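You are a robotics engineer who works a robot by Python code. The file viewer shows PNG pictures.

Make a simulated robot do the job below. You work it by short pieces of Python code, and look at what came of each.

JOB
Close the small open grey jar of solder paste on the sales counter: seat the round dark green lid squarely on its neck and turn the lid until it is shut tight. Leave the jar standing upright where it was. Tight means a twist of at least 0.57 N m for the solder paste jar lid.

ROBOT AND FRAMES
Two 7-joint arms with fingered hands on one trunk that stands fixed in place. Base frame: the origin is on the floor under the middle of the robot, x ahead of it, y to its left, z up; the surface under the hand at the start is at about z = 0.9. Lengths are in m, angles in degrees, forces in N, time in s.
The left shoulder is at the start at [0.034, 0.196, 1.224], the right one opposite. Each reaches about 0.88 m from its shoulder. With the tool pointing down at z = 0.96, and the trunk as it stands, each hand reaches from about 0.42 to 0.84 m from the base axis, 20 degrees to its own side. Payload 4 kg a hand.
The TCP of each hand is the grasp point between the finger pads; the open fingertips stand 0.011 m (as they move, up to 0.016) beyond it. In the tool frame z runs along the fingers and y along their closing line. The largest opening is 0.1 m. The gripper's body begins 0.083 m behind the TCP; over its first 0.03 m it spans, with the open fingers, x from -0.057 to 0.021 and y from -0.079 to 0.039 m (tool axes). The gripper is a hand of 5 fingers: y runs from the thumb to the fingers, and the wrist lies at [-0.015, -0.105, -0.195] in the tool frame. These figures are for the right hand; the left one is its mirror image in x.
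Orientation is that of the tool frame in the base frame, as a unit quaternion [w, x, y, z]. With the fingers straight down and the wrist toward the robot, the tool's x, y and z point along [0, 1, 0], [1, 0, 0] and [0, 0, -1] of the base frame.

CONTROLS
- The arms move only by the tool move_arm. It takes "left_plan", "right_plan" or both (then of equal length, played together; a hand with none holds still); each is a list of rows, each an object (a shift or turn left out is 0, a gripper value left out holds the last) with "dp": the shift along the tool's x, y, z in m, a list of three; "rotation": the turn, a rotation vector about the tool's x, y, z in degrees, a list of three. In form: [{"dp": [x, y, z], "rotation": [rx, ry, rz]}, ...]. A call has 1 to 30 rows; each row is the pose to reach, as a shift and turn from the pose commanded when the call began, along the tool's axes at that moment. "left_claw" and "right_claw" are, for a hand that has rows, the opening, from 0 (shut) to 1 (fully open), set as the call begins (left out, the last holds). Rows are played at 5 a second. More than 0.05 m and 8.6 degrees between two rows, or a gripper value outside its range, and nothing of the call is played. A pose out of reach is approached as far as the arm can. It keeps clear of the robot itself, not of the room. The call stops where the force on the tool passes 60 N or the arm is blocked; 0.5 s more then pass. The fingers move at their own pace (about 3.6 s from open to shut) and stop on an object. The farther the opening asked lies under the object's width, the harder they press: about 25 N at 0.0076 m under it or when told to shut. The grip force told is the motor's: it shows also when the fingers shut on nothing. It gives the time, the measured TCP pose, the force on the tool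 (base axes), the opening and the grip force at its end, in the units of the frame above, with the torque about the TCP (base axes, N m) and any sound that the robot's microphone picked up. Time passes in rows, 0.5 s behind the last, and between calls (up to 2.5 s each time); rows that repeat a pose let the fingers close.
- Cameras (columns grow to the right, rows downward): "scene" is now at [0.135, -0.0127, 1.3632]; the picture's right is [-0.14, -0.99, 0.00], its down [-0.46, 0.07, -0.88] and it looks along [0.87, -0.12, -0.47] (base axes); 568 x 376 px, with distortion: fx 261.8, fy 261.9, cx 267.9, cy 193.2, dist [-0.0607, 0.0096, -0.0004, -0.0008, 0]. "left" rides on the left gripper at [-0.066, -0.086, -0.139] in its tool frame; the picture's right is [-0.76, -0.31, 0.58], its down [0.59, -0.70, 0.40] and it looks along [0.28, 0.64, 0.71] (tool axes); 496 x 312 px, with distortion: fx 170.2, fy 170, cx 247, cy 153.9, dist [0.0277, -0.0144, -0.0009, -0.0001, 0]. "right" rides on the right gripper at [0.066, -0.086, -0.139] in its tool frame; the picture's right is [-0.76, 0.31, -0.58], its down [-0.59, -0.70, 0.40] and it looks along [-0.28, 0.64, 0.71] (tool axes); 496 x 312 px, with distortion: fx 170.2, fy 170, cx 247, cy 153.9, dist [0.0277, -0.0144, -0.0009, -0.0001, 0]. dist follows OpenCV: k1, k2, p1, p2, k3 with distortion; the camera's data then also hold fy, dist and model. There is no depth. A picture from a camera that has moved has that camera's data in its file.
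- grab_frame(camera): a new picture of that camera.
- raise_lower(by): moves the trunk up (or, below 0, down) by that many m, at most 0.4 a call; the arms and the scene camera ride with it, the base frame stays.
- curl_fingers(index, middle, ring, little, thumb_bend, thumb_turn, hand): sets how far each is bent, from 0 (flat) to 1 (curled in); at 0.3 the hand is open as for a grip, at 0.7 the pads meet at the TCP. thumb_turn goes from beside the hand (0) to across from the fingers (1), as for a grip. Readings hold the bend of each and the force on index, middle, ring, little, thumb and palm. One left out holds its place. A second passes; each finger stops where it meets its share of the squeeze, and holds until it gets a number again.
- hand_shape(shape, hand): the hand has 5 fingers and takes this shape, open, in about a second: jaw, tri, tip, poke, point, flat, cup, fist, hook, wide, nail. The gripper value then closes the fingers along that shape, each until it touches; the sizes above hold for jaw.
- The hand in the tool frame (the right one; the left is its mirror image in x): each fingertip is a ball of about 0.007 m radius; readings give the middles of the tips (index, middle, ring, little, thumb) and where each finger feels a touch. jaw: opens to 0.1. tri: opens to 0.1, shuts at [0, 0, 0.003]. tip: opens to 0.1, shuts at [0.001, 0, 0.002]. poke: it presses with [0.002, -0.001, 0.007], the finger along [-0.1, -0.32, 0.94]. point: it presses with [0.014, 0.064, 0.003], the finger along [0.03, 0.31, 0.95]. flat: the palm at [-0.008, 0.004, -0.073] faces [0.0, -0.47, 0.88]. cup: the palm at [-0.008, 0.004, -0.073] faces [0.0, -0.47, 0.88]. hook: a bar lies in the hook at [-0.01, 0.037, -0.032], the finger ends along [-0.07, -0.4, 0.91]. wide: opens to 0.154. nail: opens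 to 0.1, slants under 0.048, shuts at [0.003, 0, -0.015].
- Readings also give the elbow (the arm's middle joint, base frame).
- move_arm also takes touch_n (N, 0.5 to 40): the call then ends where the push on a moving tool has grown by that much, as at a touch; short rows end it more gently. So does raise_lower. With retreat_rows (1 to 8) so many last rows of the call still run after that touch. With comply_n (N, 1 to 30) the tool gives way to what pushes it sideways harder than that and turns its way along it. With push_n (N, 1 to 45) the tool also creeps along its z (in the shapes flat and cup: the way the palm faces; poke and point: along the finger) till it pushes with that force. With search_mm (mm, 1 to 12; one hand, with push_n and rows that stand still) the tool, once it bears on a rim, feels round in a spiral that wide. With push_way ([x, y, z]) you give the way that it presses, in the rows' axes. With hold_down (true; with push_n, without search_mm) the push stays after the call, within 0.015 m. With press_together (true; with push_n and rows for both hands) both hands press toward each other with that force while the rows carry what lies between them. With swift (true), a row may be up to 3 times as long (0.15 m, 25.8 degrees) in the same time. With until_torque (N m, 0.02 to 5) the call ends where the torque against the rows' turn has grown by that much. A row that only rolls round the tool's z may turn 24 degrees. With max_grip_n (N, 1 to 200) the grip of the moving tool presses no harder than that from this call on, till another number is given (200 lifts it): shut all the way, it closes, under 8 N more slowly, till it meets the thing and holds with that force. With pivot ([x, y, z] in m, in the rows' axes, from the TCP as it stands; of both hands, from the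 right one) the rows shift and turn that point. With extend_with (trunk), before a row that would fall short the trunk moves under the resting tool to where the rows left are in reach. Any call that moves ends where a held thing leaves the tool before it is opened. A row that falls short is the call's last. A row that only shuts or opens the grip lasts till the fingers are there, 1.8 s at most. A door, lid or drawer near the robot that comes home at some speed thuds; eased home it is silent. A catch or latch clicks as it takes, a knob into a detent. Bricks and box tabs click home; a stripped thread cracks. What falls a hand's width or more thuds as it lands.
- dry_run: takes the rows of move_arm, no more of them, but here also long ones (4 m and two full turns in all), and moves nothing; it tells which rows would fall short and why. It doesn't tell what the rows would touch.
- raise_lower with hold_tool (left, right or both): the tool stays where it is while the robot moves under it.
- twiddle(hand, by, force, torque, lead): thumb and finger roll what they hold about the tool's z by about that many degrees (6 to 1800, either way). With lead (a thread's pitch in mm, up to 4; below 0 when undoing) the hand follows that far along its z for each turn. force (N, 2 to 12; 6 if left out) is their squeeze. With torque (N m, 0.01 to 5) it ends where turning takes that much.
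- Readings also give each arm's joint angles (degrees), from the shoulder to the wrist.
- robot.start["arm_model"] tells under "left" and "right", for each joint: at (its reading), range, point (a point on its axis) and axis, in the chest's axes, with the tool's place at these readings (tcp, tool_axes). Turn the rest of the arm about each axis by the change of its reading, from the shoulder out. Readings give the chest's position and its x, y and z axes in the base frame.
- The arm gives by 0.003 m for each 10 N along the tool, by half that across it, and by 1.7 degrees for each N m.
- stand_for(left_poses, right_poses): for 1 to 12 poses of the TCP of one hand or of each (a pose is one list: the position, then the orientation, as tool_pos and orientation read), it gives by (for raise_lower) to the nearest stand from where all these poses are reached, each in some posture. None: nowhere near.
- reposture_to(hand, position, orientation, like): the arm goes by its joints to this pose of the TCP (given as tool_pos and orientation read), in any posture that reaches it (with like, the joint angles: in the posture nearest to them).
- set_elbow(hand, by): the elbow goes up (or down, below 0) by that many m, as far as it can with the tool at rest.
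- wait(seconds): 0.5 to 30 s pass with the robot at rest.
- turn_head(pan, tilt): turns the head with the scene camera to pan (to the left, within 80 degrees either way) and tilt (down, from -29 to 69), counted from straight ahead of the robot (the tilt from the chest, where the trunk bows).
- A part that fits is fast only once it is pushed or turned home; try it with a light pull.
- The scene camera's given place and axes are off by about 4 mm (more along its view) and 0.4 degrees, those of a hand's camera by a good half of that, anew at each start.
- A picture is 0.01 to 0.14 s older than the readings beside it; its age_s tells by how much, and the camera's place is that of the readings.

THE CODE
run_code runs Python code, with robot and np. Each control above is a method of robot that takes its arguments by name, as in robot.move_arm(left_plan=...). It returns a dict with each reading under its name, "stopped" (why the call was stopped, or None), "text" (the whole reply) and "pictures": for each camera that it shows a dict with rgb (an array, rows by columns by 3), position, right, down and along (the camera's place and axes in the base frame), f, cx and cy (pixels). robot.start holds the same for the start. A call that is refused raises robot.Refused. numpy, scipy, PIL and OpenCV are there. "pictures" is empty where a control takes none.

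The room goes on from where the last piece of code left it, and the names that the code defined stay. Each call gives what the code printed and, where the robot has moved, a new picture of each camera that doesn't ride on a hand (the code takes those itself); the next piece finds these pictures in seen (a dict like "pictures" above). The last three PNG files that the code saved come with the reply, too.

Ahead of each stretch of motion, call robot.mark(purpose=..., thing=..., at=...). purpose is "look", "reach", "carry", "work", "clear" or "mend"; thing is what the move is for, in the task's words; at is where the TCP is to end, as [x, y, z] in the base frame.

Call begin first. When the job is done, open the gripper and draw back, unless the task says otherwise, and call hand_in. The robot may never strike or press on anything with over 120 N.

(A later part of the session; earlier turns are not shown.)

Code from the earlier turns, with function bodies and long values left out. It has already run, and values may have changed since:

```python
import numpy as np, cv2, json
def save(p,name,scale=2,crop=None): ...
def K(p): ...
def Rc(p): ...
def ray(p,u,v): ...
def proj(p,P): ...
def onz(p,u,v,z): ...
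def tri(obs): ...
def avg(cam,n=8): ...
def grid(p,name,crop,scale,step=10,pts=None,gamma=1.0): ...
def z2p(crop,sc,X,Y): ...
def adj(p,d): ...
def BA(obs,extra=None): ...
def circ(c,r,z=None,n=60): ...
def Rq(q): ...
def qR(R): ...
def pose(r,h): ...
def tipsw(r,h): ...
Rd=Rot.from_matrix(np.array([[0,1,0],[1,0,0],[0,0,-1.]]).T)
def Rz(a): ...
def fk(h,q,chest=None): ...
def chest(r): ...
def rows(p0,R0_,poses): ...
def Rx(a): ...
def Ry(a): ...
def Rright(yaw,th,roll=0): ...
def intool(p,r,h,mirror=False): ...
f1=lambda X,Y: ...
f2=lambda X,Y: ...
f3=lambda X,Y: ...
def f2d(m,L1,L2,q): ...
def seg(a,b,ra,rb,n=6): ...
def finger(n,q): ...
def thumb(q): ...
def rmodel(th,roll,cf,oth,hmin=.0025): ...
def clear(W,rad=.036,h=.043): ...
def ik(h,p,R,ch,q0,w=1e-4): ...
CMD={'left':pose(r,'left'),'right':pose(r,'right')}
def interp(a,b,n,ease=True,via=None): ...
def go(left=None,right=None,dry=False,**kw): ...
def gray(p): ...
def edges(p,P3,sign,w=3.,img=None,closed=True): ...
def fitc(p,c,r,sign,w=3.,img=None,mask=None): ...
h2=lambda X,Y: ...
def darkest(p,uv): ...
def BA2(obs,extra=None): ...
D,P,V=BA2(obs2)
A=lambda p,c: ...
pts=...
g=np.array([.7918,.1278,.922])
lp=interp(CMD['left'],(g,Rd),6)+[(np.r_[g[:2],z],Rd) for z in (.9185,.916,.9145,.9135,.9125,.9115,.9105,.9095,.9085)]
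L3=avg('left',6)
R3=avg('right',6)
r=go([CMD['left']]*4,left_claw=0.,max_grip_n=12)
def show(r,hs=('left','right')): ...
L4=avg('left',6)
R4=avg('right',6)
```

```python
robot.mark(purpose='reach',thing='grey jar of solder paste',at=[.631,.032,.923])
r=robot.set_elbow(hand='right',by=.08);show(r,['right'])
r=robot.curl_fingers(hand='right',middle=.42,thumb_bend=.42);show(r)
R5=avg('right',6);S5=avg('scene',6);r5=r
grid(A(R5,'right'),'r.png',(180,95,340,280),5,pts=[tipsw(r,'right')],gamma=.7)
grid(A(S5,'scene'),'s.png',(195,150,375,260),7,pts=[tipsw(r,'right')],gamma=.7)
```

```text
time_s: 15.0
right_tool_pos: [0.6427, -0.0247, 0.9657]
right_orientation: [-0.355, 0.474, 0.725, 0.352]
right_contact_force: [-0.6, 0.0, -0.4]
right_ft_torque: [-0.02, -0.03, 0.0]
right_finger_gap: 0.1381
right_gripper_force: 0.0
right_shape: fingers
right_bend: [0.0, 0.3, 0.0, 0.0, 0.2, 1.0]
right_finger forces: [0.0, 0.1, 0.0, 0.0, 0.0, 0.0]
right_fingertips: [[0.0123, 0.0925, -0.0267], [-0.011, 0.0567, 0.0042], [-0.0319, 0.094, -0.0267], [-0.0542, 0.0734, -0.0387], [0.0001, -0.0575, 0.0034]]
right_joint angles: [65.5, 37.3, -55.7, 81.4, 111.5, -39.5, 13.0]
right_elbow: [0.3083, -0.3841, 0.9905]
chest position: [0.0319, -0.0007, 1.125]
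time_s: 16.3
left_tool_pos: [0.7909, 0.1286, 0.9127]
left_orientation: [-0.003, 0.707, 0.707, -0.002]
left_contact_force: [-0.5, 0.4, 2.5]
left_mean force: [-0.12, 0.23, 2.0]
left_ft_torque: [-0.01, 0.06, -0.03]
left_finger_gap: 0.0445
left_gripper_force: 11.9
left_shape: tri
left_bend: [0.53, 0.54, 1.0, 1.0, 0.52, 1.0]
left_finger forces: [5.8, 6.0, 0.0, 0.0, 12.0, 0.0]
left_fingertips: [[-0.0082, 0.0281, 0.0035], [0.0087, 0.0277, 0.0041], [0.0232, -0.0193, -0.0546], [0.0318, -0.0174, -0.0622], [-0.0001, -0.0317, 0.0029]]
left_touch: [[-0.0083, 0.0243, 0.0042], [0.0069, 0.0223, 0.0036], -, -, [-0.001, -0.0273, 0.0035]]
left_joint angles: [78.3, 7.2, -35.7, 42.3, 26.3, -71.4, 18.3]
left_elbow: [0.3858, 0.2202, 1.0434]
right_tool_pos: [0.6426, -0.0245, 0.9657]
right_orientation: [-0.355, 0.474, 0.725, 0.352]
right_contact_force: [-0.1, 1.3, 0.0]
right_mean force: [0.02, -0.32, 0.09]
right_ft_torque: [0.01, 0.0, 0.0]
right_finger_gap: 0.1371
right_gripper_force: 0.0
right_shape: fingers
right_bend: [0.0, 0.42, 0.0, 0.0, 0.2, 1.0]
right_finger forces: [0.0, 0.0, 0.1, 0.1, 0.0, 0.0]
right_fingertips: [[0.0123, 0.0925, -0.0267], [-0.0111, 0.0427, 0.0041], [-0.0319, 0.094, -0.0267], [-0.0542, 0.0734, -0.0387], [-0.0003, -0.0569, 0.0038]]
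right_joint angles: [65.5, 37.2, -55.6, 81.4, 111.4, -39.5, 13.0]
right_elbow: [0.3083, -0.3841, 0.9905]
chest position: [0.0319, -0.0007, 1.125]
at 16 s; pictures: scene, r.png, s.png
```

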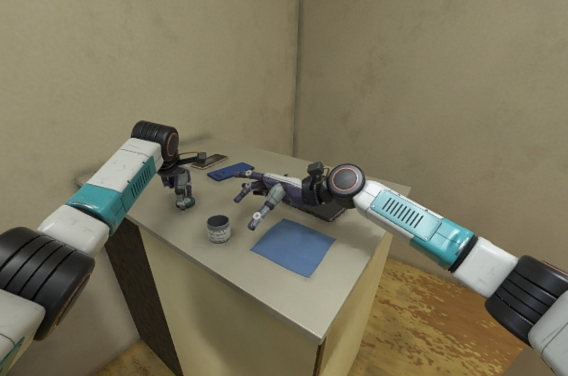

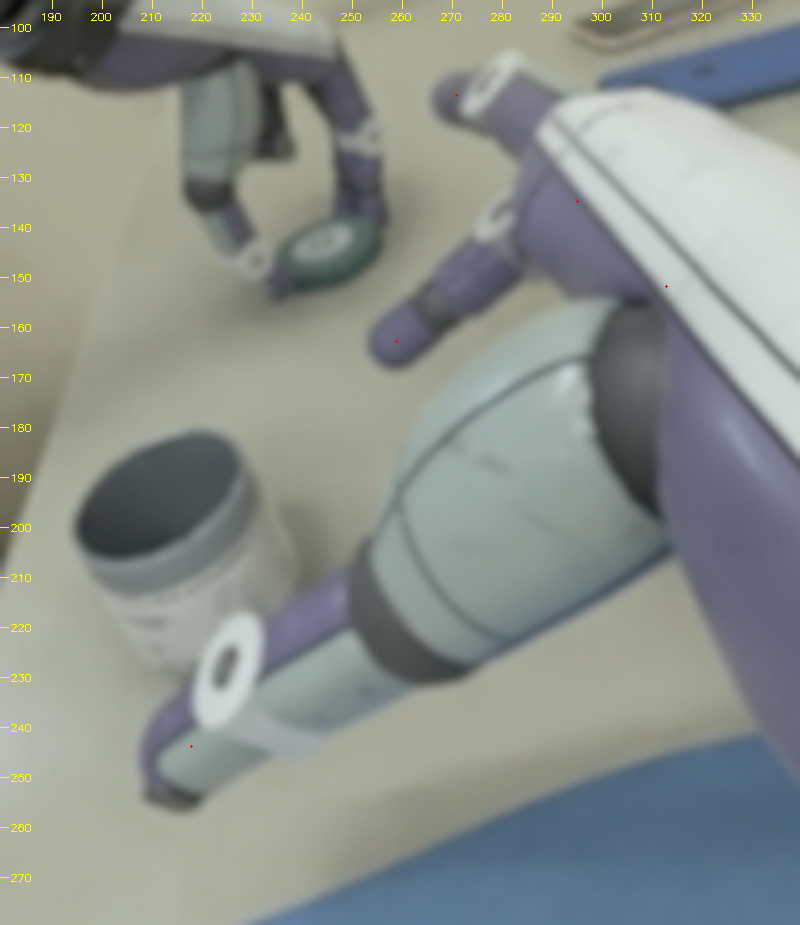

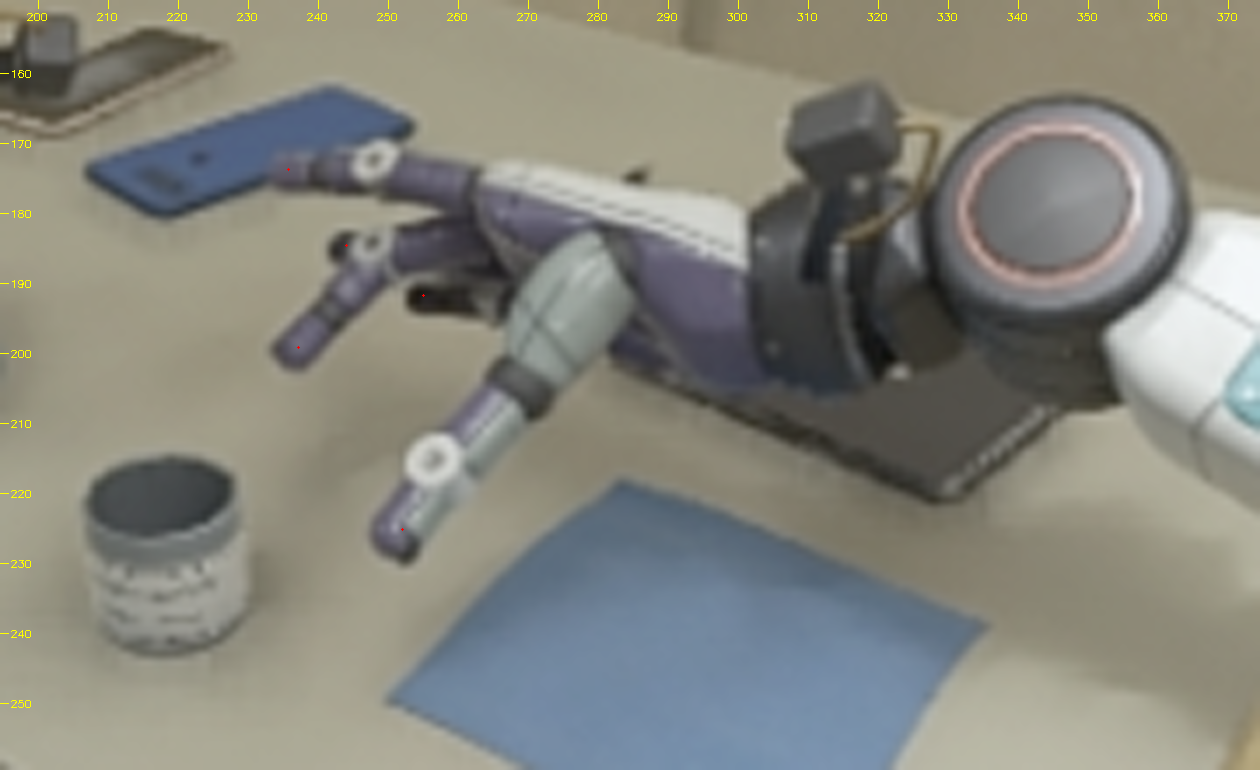

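```python
zt=.9005
RR=Rright(25,28,-13.5)
mid=RR.apply((np.array([-.011,.030,.004])+[0,-.031,.0035])/2-[0,0,.0005])
JC=P['jar'].copy()
PR=np.r_[JC[:2]-mid[:2],zt+.0217];print(PR)
rp=interp(CMD['right'],(PR+[0,0,.012],RR),10,via=[PR[0]+.012,PR[1]-.03,.94])
lp=[(CMD['left'][0]+[0,0,z],Rd) for z in(.003,.010)]
lp+=interp(lp[-1],(np.array([JC[0]+.001,JC[1]+.001,.99]),Rz(30)*Rd),13,via=[.78,.12,1.02])
rp+=[rp[-1]]*(len(lp)-len(rp))
t=go(lp,rp,dry=True);print(t)
assert t.startswith('every')
robot.mark(purpose='carry',thing='round dark green lid',at=[float(x) for x in lp[-1][0]])
r=go(lp,rp);show(r)
S6=avg('scene',6);L6=avg('left',6);R6=avg('right',6);r6=r
save(L6,'l.png',2);save(R6,'r.png',2)
grid(A(S6,'scene'),'s.png',(170,150,330,270),7,pts=[tipsw(r,'right')],gamma=.7)
```

```text
[0.6308 0.0314 0.9222]
every row is in reach
left fingertips at the last pose, as now bent (base frame): [[0.66, 0.04, 0.986], [0.65, 0.055, 0.986], [0.603, 0.043, 1.045], [0.601, 0.053, 1.052], [0.604, 0.018, 0.987]]
right fingertips at the last pose, as now bent (base frame): [[0.712, 0.061, 0.976], [0.668, 0.053, 0.932], [0.731, 0.049, 0.938], [0.727, 0.022, 0.92], [0.581, 0.006, 0.921]]
left meas-goal [-0.0005  0.0007  0.0005] [ 0.2557 -0.0153 -0.1006]
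right meas-goal [-0.0022  0.001   0.0001] [-0.0356  0.4083 -0.5006]
time_s: 19.8
left_tool_pos: [0.6319, 0.0337, 0.9905]
left_orientation: [-0.001, 0.501, 0.866, 0.002]
left_contact_force: [0.7, 0.2, -0.6]
left_ft_torque: [-0.04, 0.04, -0.02]
left_finger_gap: 0.0444
left_gripper_force: 11.5
left_shape: tri
left_bend: [0.53, 0.54, 1.0, 1.0, 0.52, 1.0]
left_finger forces: [5.5, 5.8, 0.0, 0.0, 11.4, 0.0]
left_fingertips: [[-0.0082, 0.0281, 0.0035], [0.0087, 0.0277, 0.0041], [0.0232, -0.0193, -0.0546], [0.0318, -0.0174, -0.0622], [-0.0004, -0.0325, 0.0032]]
left_touch: [[-0.008, 0.0237, 0.0036], [0.0069, 0.0217, 0.0035], -, -, [-0.0012, -0.0266, 0.0045]]
left_joint angles: [79.7, 11.2, -55.9, 85.7, 27.9, -114.7, 75.2]
left_elbow: [0.3851, 0.2371, 1.0451]
right_tool_pos: [0.6286, 0.0324, 0.9343]
right_orientation: [-0.4, 0.377, 0.769, 0.326]
right_contact_force: [0.1, -0.4, -0.9]
right_ft_torque: [-0.02, 0.01, 0.02]
right_finger_gap: 0.138
right_gripper_force: 0.1
right_shape: fingers
right_bend: [0.0, 0.42, 0.0, 0.0, 0.2, 1.0]
right_finger forces: [0.0, 0.0, 0.1, 0.0, 0.0, 0.1]
right_fingertips: [[0.0123, 0.0925, -0.0267], [-0.0111, 0.0427, 0.0041], [-0.0319, 0.094, -0.0267], [-0.0542, 0.0734, -0.0387], [0.0006, -0.0575, 0.0049]]
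right_joint angles: [63.5, 24.9, -51.6, 67.4, 118.7, -52.2, -5.0]
right_elbow: [0.3329, -0.3183, 0.9688]
left joints allow a turn about the tool's z of: [150.0, -70.0]
right joints allow a turn about the tool's z of: [120.0, -40.0]
chest position: [0.0326, -0.0014, 1.1271]
at 20 s; pictures: scene, l.png, r.png, s.png
```

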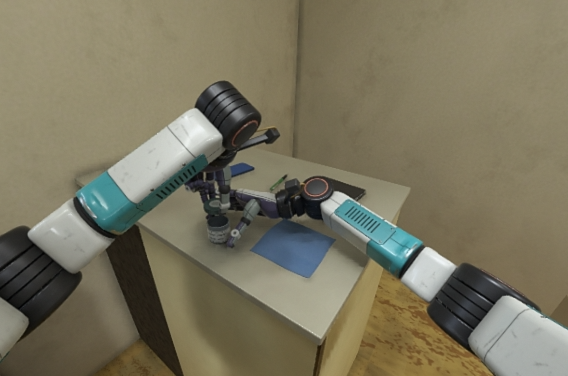

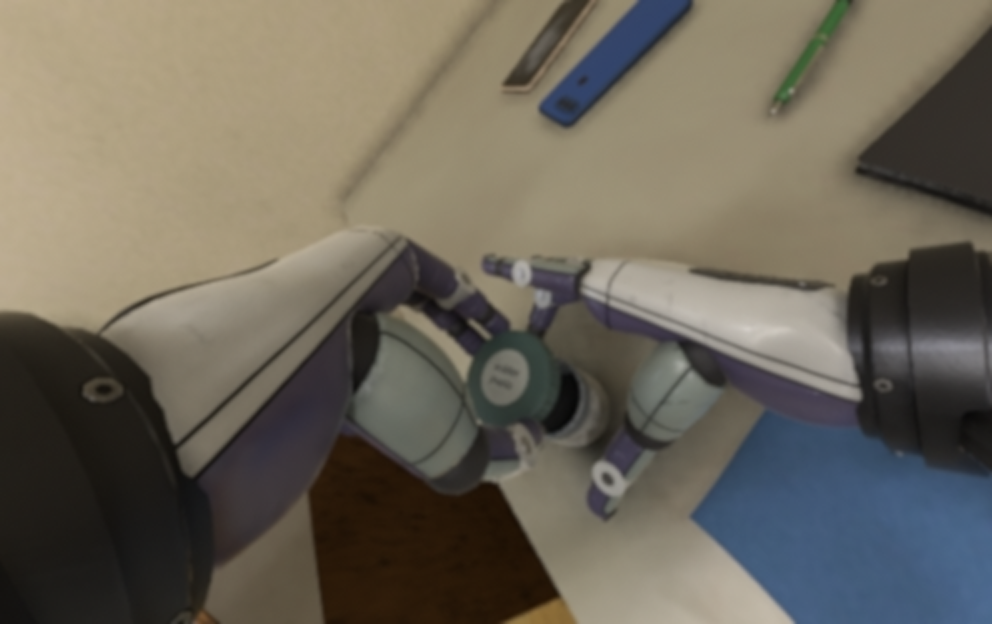

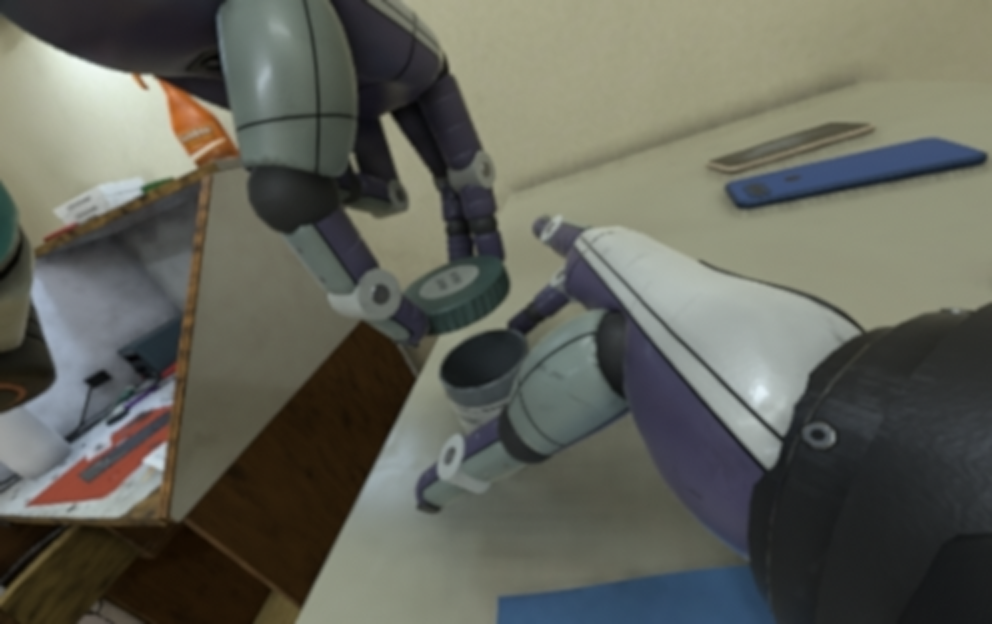

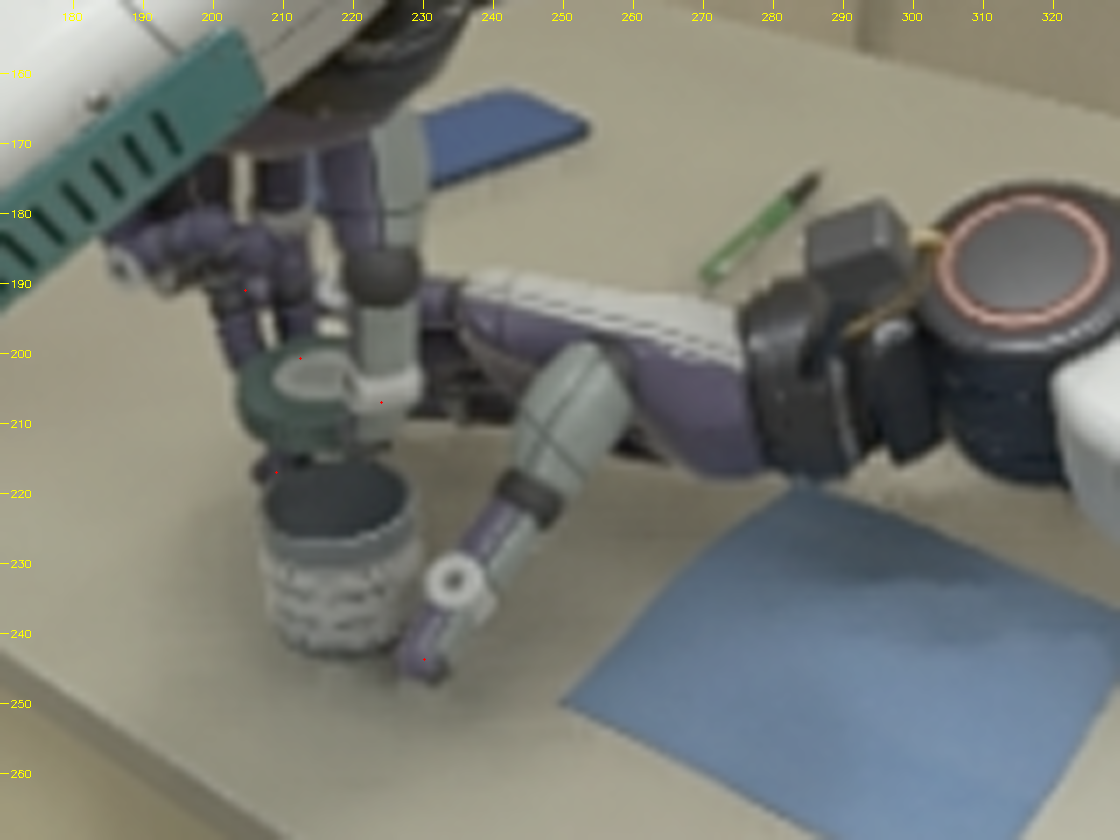

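```python
robot.mark(purpose='reach',thing='grey jar of solder paste',at=[float(x) for x in PR])
r=robot.curl_fingers(hand='right',thumb_bend=.44,thumb_turn=1.);show(r,['right'])
S7=avg('scene',4);L7=avg('left',4);R7=avg('right',4);r7=r
grid(A(L7,'left'),'l.png',(220,110,400,280),5,pts=[tipsw(r,'right')],gamma=.7)
grid(A(R7,'right'),'r.png',(180,95,340,280),5,pts=[tipsw(r,'right')],gamma=.7)
```

```text
time_s: 21.1
right_tool_pos: [0.6287, 0.0324, 0.9341]
right_orientation: [-0.4, 0.377, 0.769, 0.326]
right_contact_force: [0.1, 0.3, 0.2]
right_mean force: [0.13, -0.03, -0.11]
right_ft_torque: [0.02, 0.0, -0.01]
right_finger_gap: 0.1381
right_gripper_force: 0.1
right_shape: fingers
right_bend: [0.0, 0.42, 0.0, 0.0, 0.2, 1.0]
right_finger forces: [0.0, 0.1, 0.1, 0.1, 0.1, 0.0]
right_fingertips: [[0.0108, 0.0928, -0.0267], [-0.0111, 0.0427, 0.0041], [-0.0319, 0.094, -0.0267], [-0.0542, 0.0734, -0.0387], [-0.0014, -0.0552, 0.0042]]
right_joint angles: [63.5, 24.9, -51.7, 67.4, 118.7, -52.2, -5.0]
right_elbow: [0.3329, -0.3183, 0.9688]
chest position: [0.0328, -0.0014, 1.127]
at 21 s; pictures: scene, l.png, r.png
```

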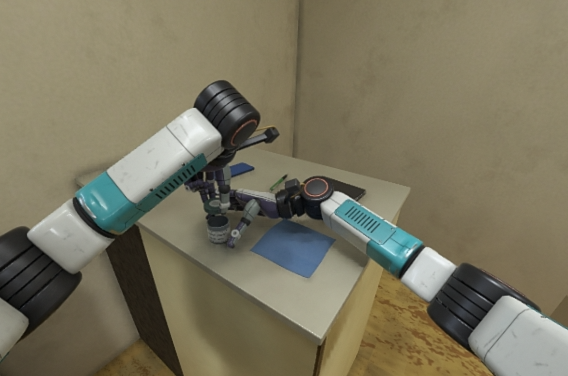

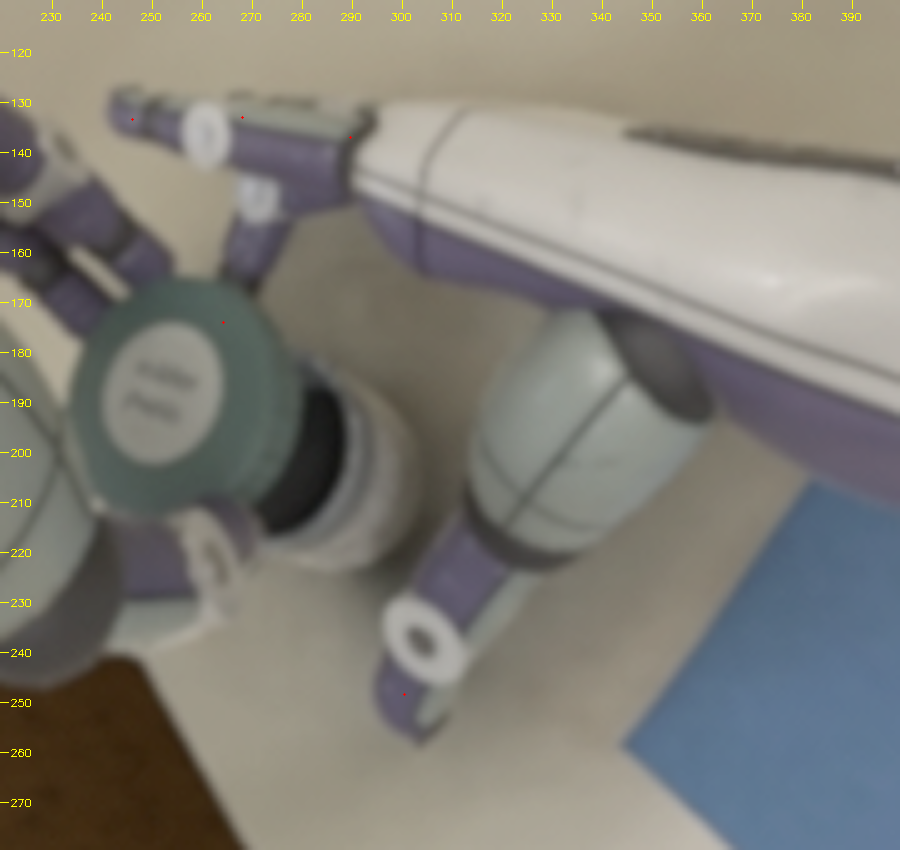

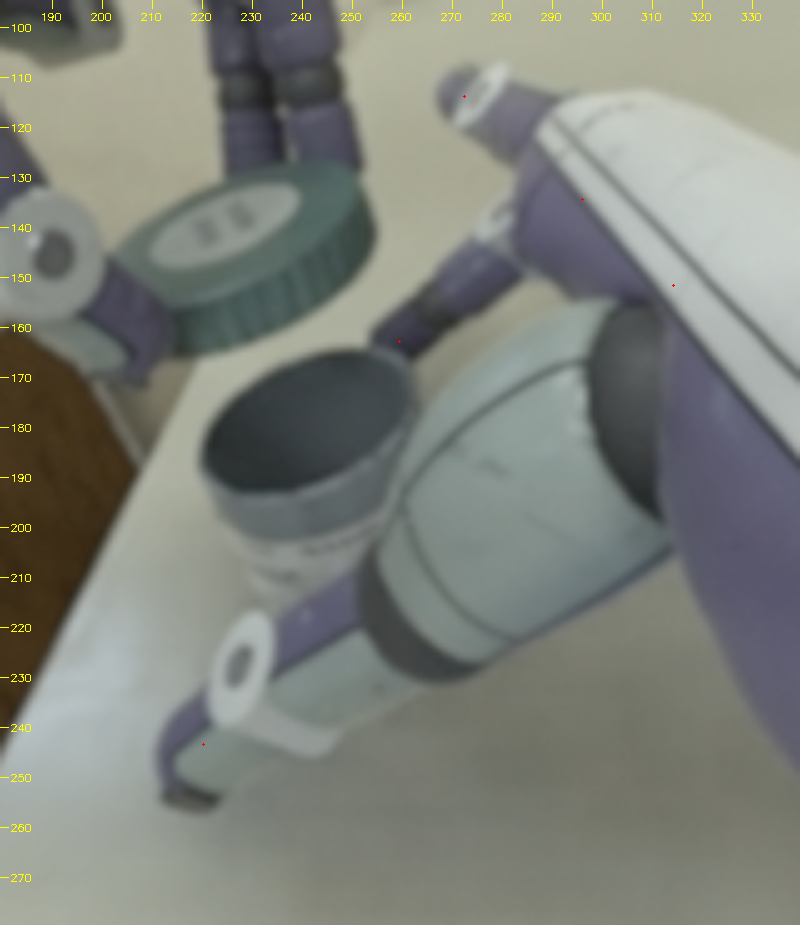

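```python
r=robot.curl_fingers(hand='right',thumb_bend=.54,middle=.45);show(r,['right'])
S7=avg('scene',4);L7=avg('left',4);R7=avg('right',4);r7=r
jp=[circ(JC,.0235),circ(JC,.025,zt)]
grid(A(L7,'left'),'l.png',(220,110,400,280),5,pts=[tipsw(r,'right')]+jp,gamma=.7)
grid(A(R7,'right'),'r.png',(180,95,340,280),5,pts=[tipsw(r,'right')]+jp,gamma=.7)
grid(A(S7,'scene'),'s.png',(170,150,330,270),7,pts=[tipsw(r,'right')]+jp,gamma=.7)
```

```text
time_s: 22.4
right_tool_pos: [0.6287, 0.0324, 0.9341]
right_orientation: [-0.4, 0.377, 0.769, 0.326]
right_contact_force: [0.1, -0.2, 0.0]
right_mean force: [-0.05, 0.1, 0.07]
right_ft_torque: [-0.01, 0.02, 0.0]
right_finger_gap: 0.1326
right_gripper_force: 0.1
right_shape: fingers
right_bend: [0.0, 0.45, 0.0, 0.0, 0.12, 1.0]
right_finger forces: [0.1, 0.1, 0.0, 0.0, 0.0, 0.0]
right_fingertips: [[0.0108, 0.0928, -0.0267], [-0.0107, 0.0391, 0.0039], [-0.0319, 0.094, -0.0267], [-0.0542, 0.0734, -0.0387], [-0.0032, -0.0504, 0.0044]]
right_joint angles: [63.5, 24.9, -51.7, 67.4, 118.7, -52.2, -5.0]
right_elbow: [0.3329, -0.3183, 0.9688]
chest position: [0.0328, -0.0014, 1.127]
at 22 s; pictures: scene, l.png, r.png, s.png
```

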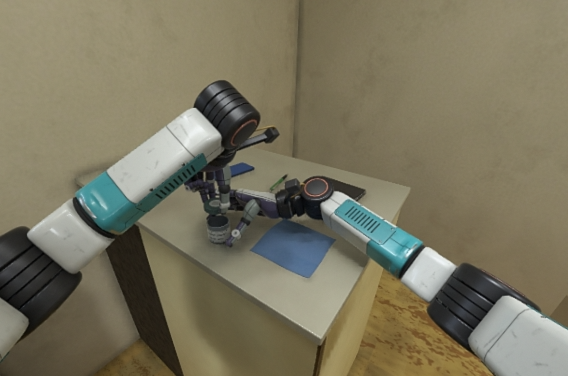

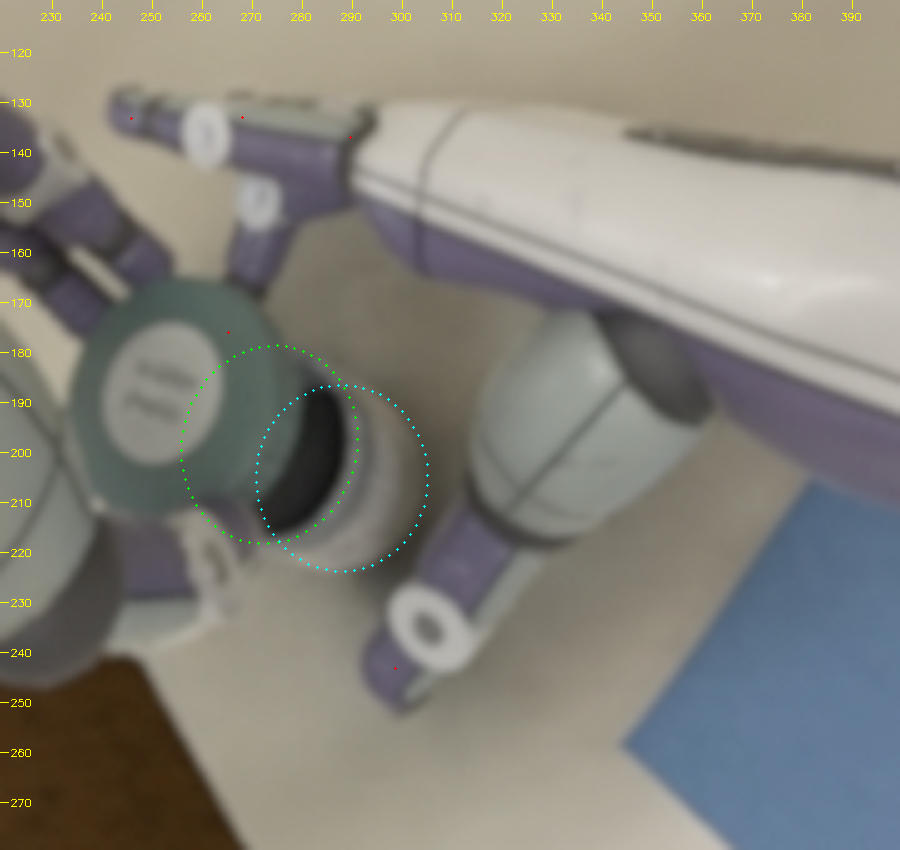

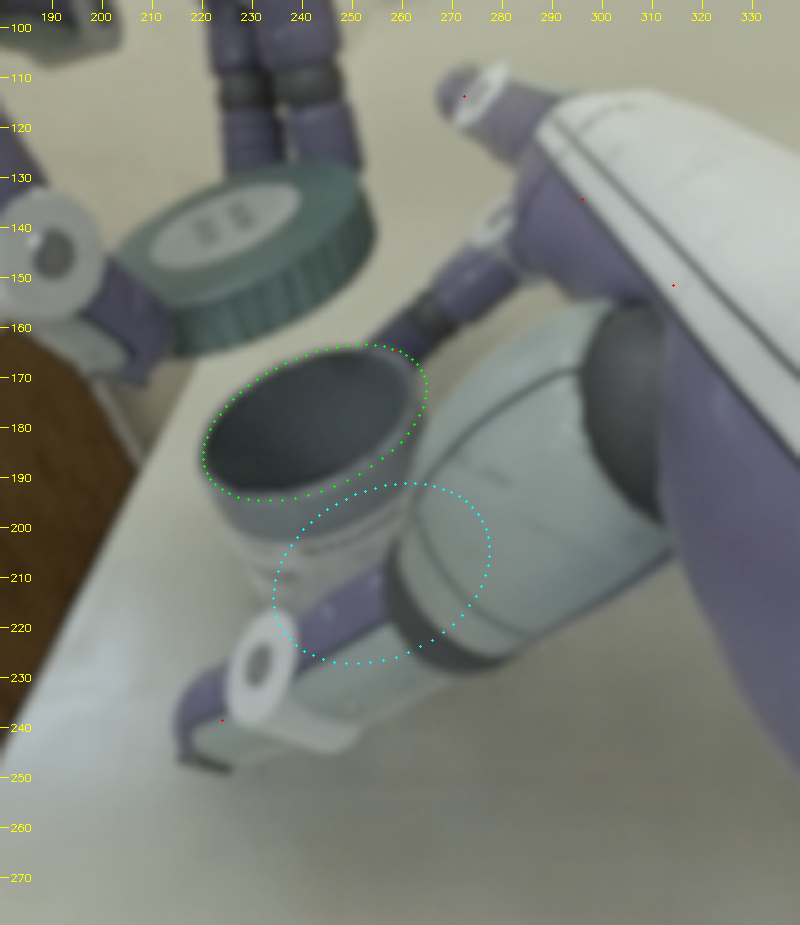

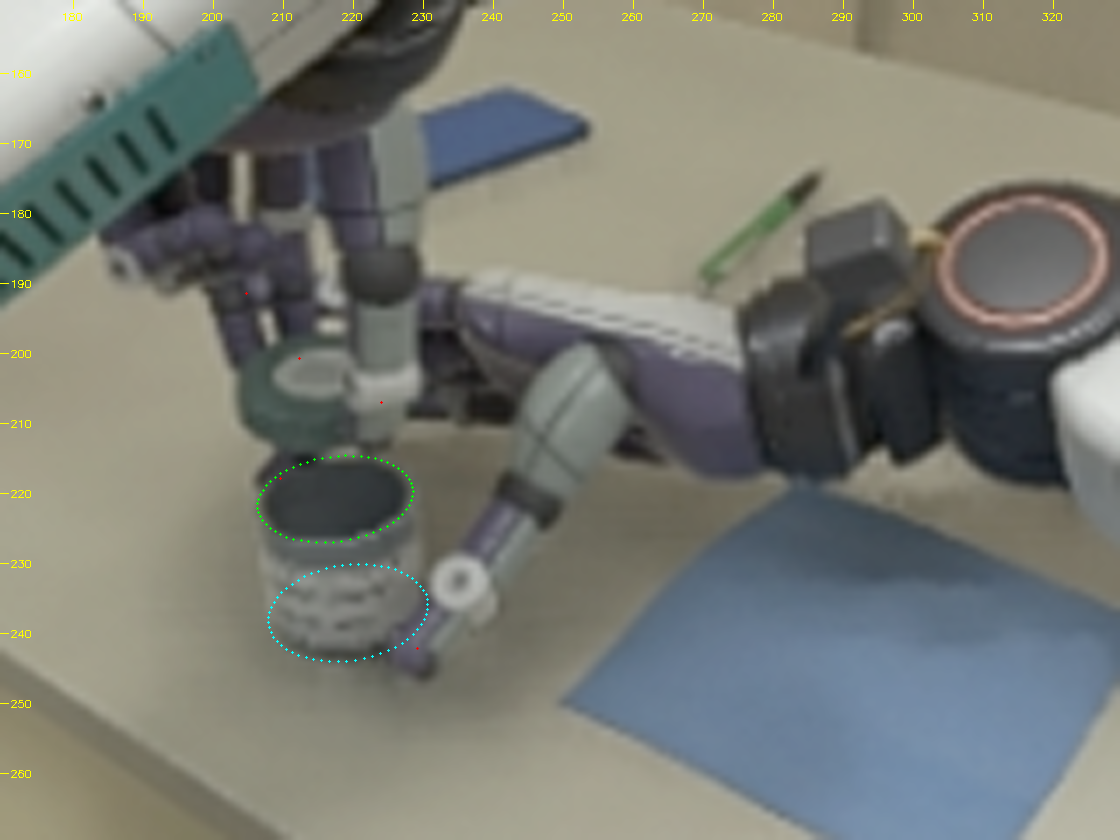

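```python
r=robot.wait(seconds=1.0);show(r,['right']);print(tipsw(r,'right')-[JC[0],JC[1],zt])
```

```text
time_s: 23.4
right_tool_pos: [0.6287, 0.0324, 0.9341]
right_orientation: [-0.4, 0.377, 0.769, 0.326]
right_contact_force: [-0.1, 0.3, -0.2]
right_mean force: [0.02, 0.25, 0.0]
right_ft_torque: [0.03, 0.0, 0.0]
right_finger_gap: 0.1332
right_gripper_force: 0.1
right_shape: fingers
right_bend: [0.0, 0.45, 0.0, 0.0, 0.12, 1.0]
right_finger forces: [0.1, 0.0, 0.0, 0.0, 0.0, 0.1]
right_fingertips: [[0.0108, 0.0928, -0.0267], [-0.0107, 0.0391, 0.0039], [-0.0319, 0.094, -0.0267], [-0.0542, 0.0734, -0.0387], [-0.0014, -0.051, 0.0049]]
right_joint angles: [63.5, 24.9, -51.7, 67.4, 118.7, -52.2, -5.0]
right_elbow: [0.3329, -0.3183, 0.9688]
chest position: [0.0328, -0.0014, 1.127]
[[ 0.0809  0.029   0.0739]
 [ 0.033   0.0198  0.0304]
 [ 0.0988  0.016   0.0374]
 [ 0.0948 -0.0111  0.0197]
 [-0.0468 -0.0218  0.0199]]
at 23 s; pictures: scene
```

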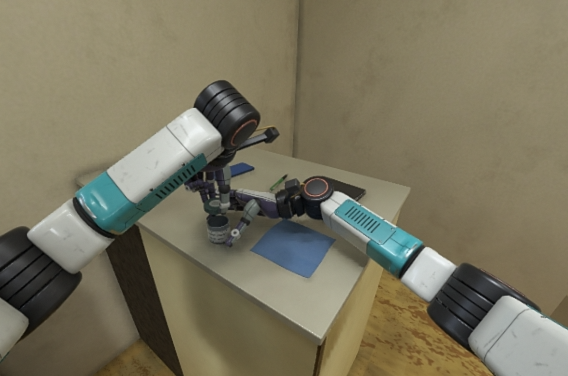

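```python
r=robot.curl_fingers(hand='right',thumb_bend=.70);show(r,['right']);print(tipsw(r,'right')-[JC[0],JC[1],zt])
S7=avg('scene',4);L7=avg('left',4);R7=avg('right',4);r7=r
grid(A(L7,'left'),'l.png',(220,110,400,280),5,pts=[tipsw(r,'right')]+jp,gamma=.7)
grid(A(R7,'right'),'r.png',(180,95,340,280),5,pts=[tipsw(r,'right')]+jp,gamma=.7)
```

```text
time_s: 24.6
right_tool_pos: [0.6287, 0.0324, 0.9341]
right_orientation: [-0.4, 0.377, 0.769, 0.326]
right_contact_force: [-0.2, 0.4, 0.0]
right_mean force: [-0.05, 0.1, -0.08]
right_ft_torque: [-0.02, 0.04, 0.03]
right_finger_gap: 0.1089
right_gripper_force: 0.1
right_shape: fingers
right_bend: [0.0, 0.45, 0.0, 0.0, 0.13, 1.0]
right_finger forces: [0.1, 0.1, 0.0, 0.0, 0.1, 0.0]
right_fingertips: [[0.0108, 0.0928, -0.0267], [-0.0107, 0.0391, 0.0039], [-0.0319, 0.094, -0.0267], [-0.0542, 0.0734, -0.0387], [-0.0038, -0.0246, 0.0081]]
right_joint angles: [63.5, 24.9, -51.7, 67.5, 118.7, -52.2, -5.0]
right_elbow: [0.3329, -0.3183, 0.9688]
chest position: [0.0327, -0.0014, 1.127]
[[ 0.0809  0.029   0.0739]
 [ 0.033   0.0198  0.0304]
 [ 0.0988  0.016   0.0374]
 [ 0.0948 -0.0111  0.0197]
 [-0.0249 -0.0067  0.0216]]
at 25 s; pictures: scene, l.png, r.png
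```

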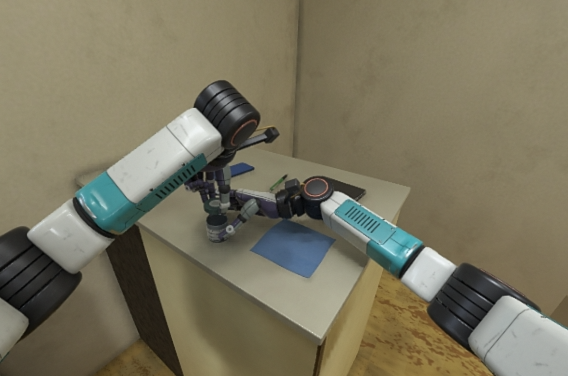

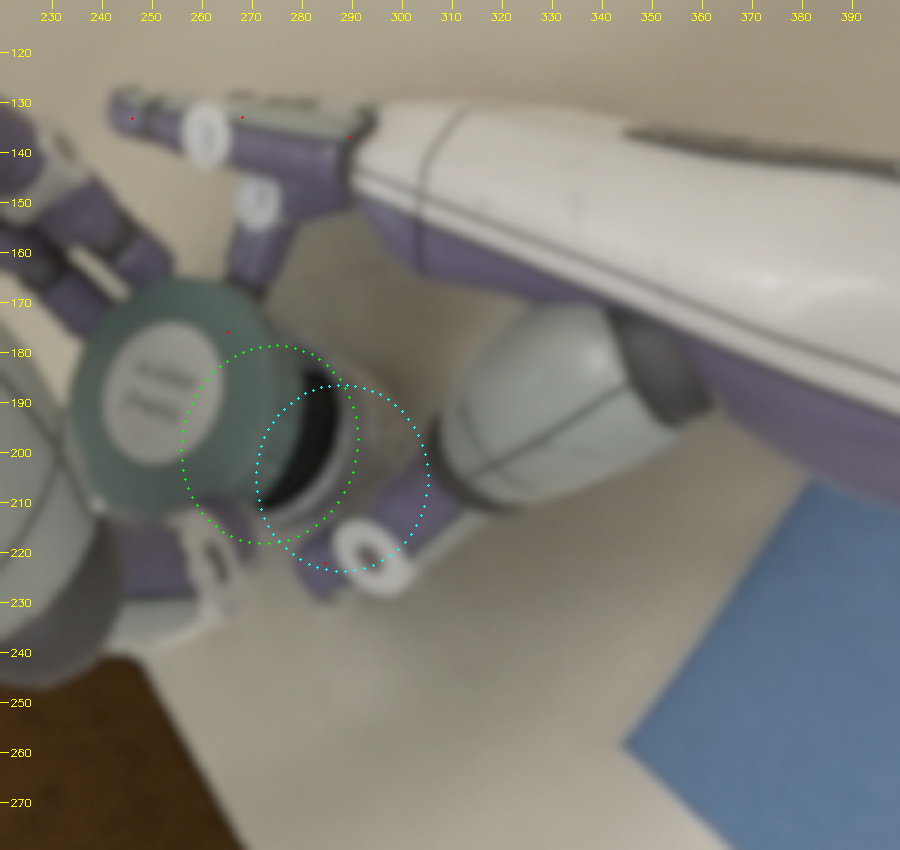

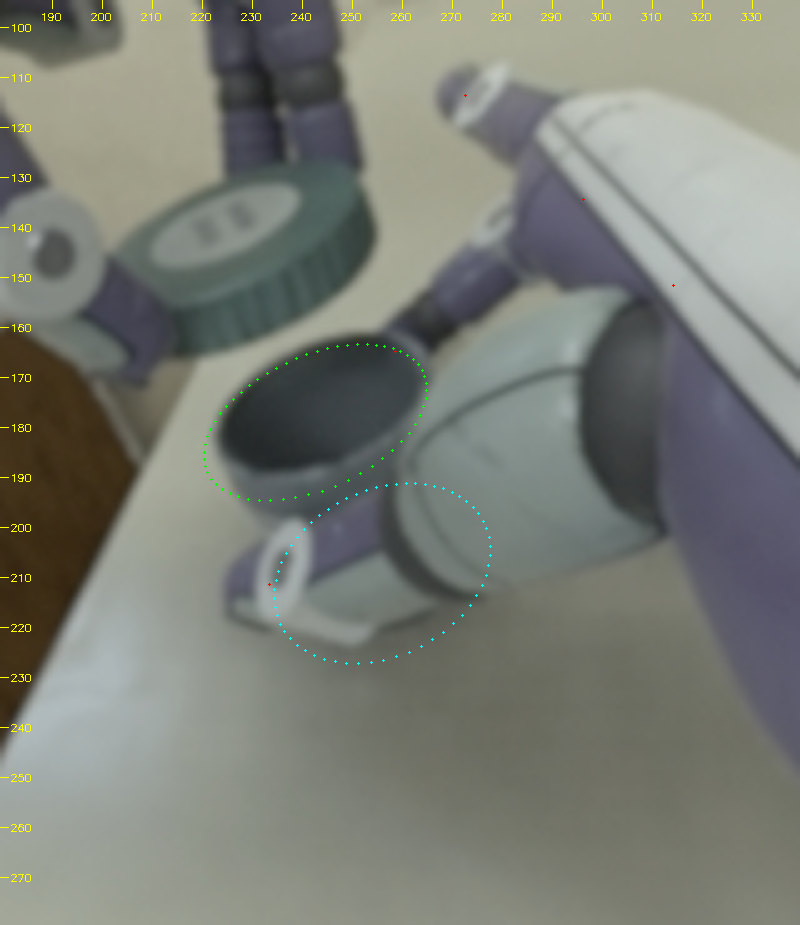

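```python
r=robot.wait(seconds=.5);show(r,['right']);print(tipsw(r,'right')-[JC[0],JC[1],zt])
S8=avg('scene',6);L8=avg('left',6);R8=avg('right',6);r8=r
grid(A(L8,'left'),'l.png',(220,110,400,280),5,pts=[tipsw(r,'right')]+jp,gamma=.7)
grid(A(R8,'right'),'r.png',(180,110,300,240),8,pts=[tipsw(r,'right')]+jp,gamma=.7)
grid(A(S8,'scene'),'s.png',(180,170,290,260),10,pts=[tipsw(r,'right')]+jp,gamma=.7)
```

```text
time_s: 25.1
right_tool_pos: [0.6287, 0.0324, 0.9341]
right_orientation: [-0.4, 0.377, 0.769, 0.326]
right_contact_force: [-0.4, 0.0, 0.1]
right_mean force: [-0.14, 0.09, 0.35]
right_ft_torque: [-0.03, 0.01, 0.03]
right_finger_gap: 0.1104
right_gripper_force: 0.0
right_shape: fingers
right_bend: [0.0, 0.45, 0.0, 0.0, 0.14, 1.0]
right_finger forces: [0.0, 0.1, 0.1, 0.0, 0.0, 0.0]
right_fingertips: [[0.0108, 0.0928, -0.0267], [-0.0107, 0.0391, 0.0039], [-0.0319, 0.094, -0.0267], [-0.0542, 0.0734, -0.0387], [-0.0049, -0.0275, 0.0081]]
right_joint angles: [63.5, 24.9, -51.7, 67.4, 118.7, -52.2, -5.0]
right_elbow: [0.3329, -0.3183, 0.9688]
chest position: [0.0328, -0.0014, 1.127]
[[ 0.0809  0.029   0.0739]
 [ 0.033   0.0198  0.0304]
 [ 0.0988  0.016   0.0374]
 [ 0.0948 -0.0111  0.0197]
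 [-0.0269 -0.0085  0.0201]]
at 25 s; pictures: scene, l.png, r.png, s.png
```

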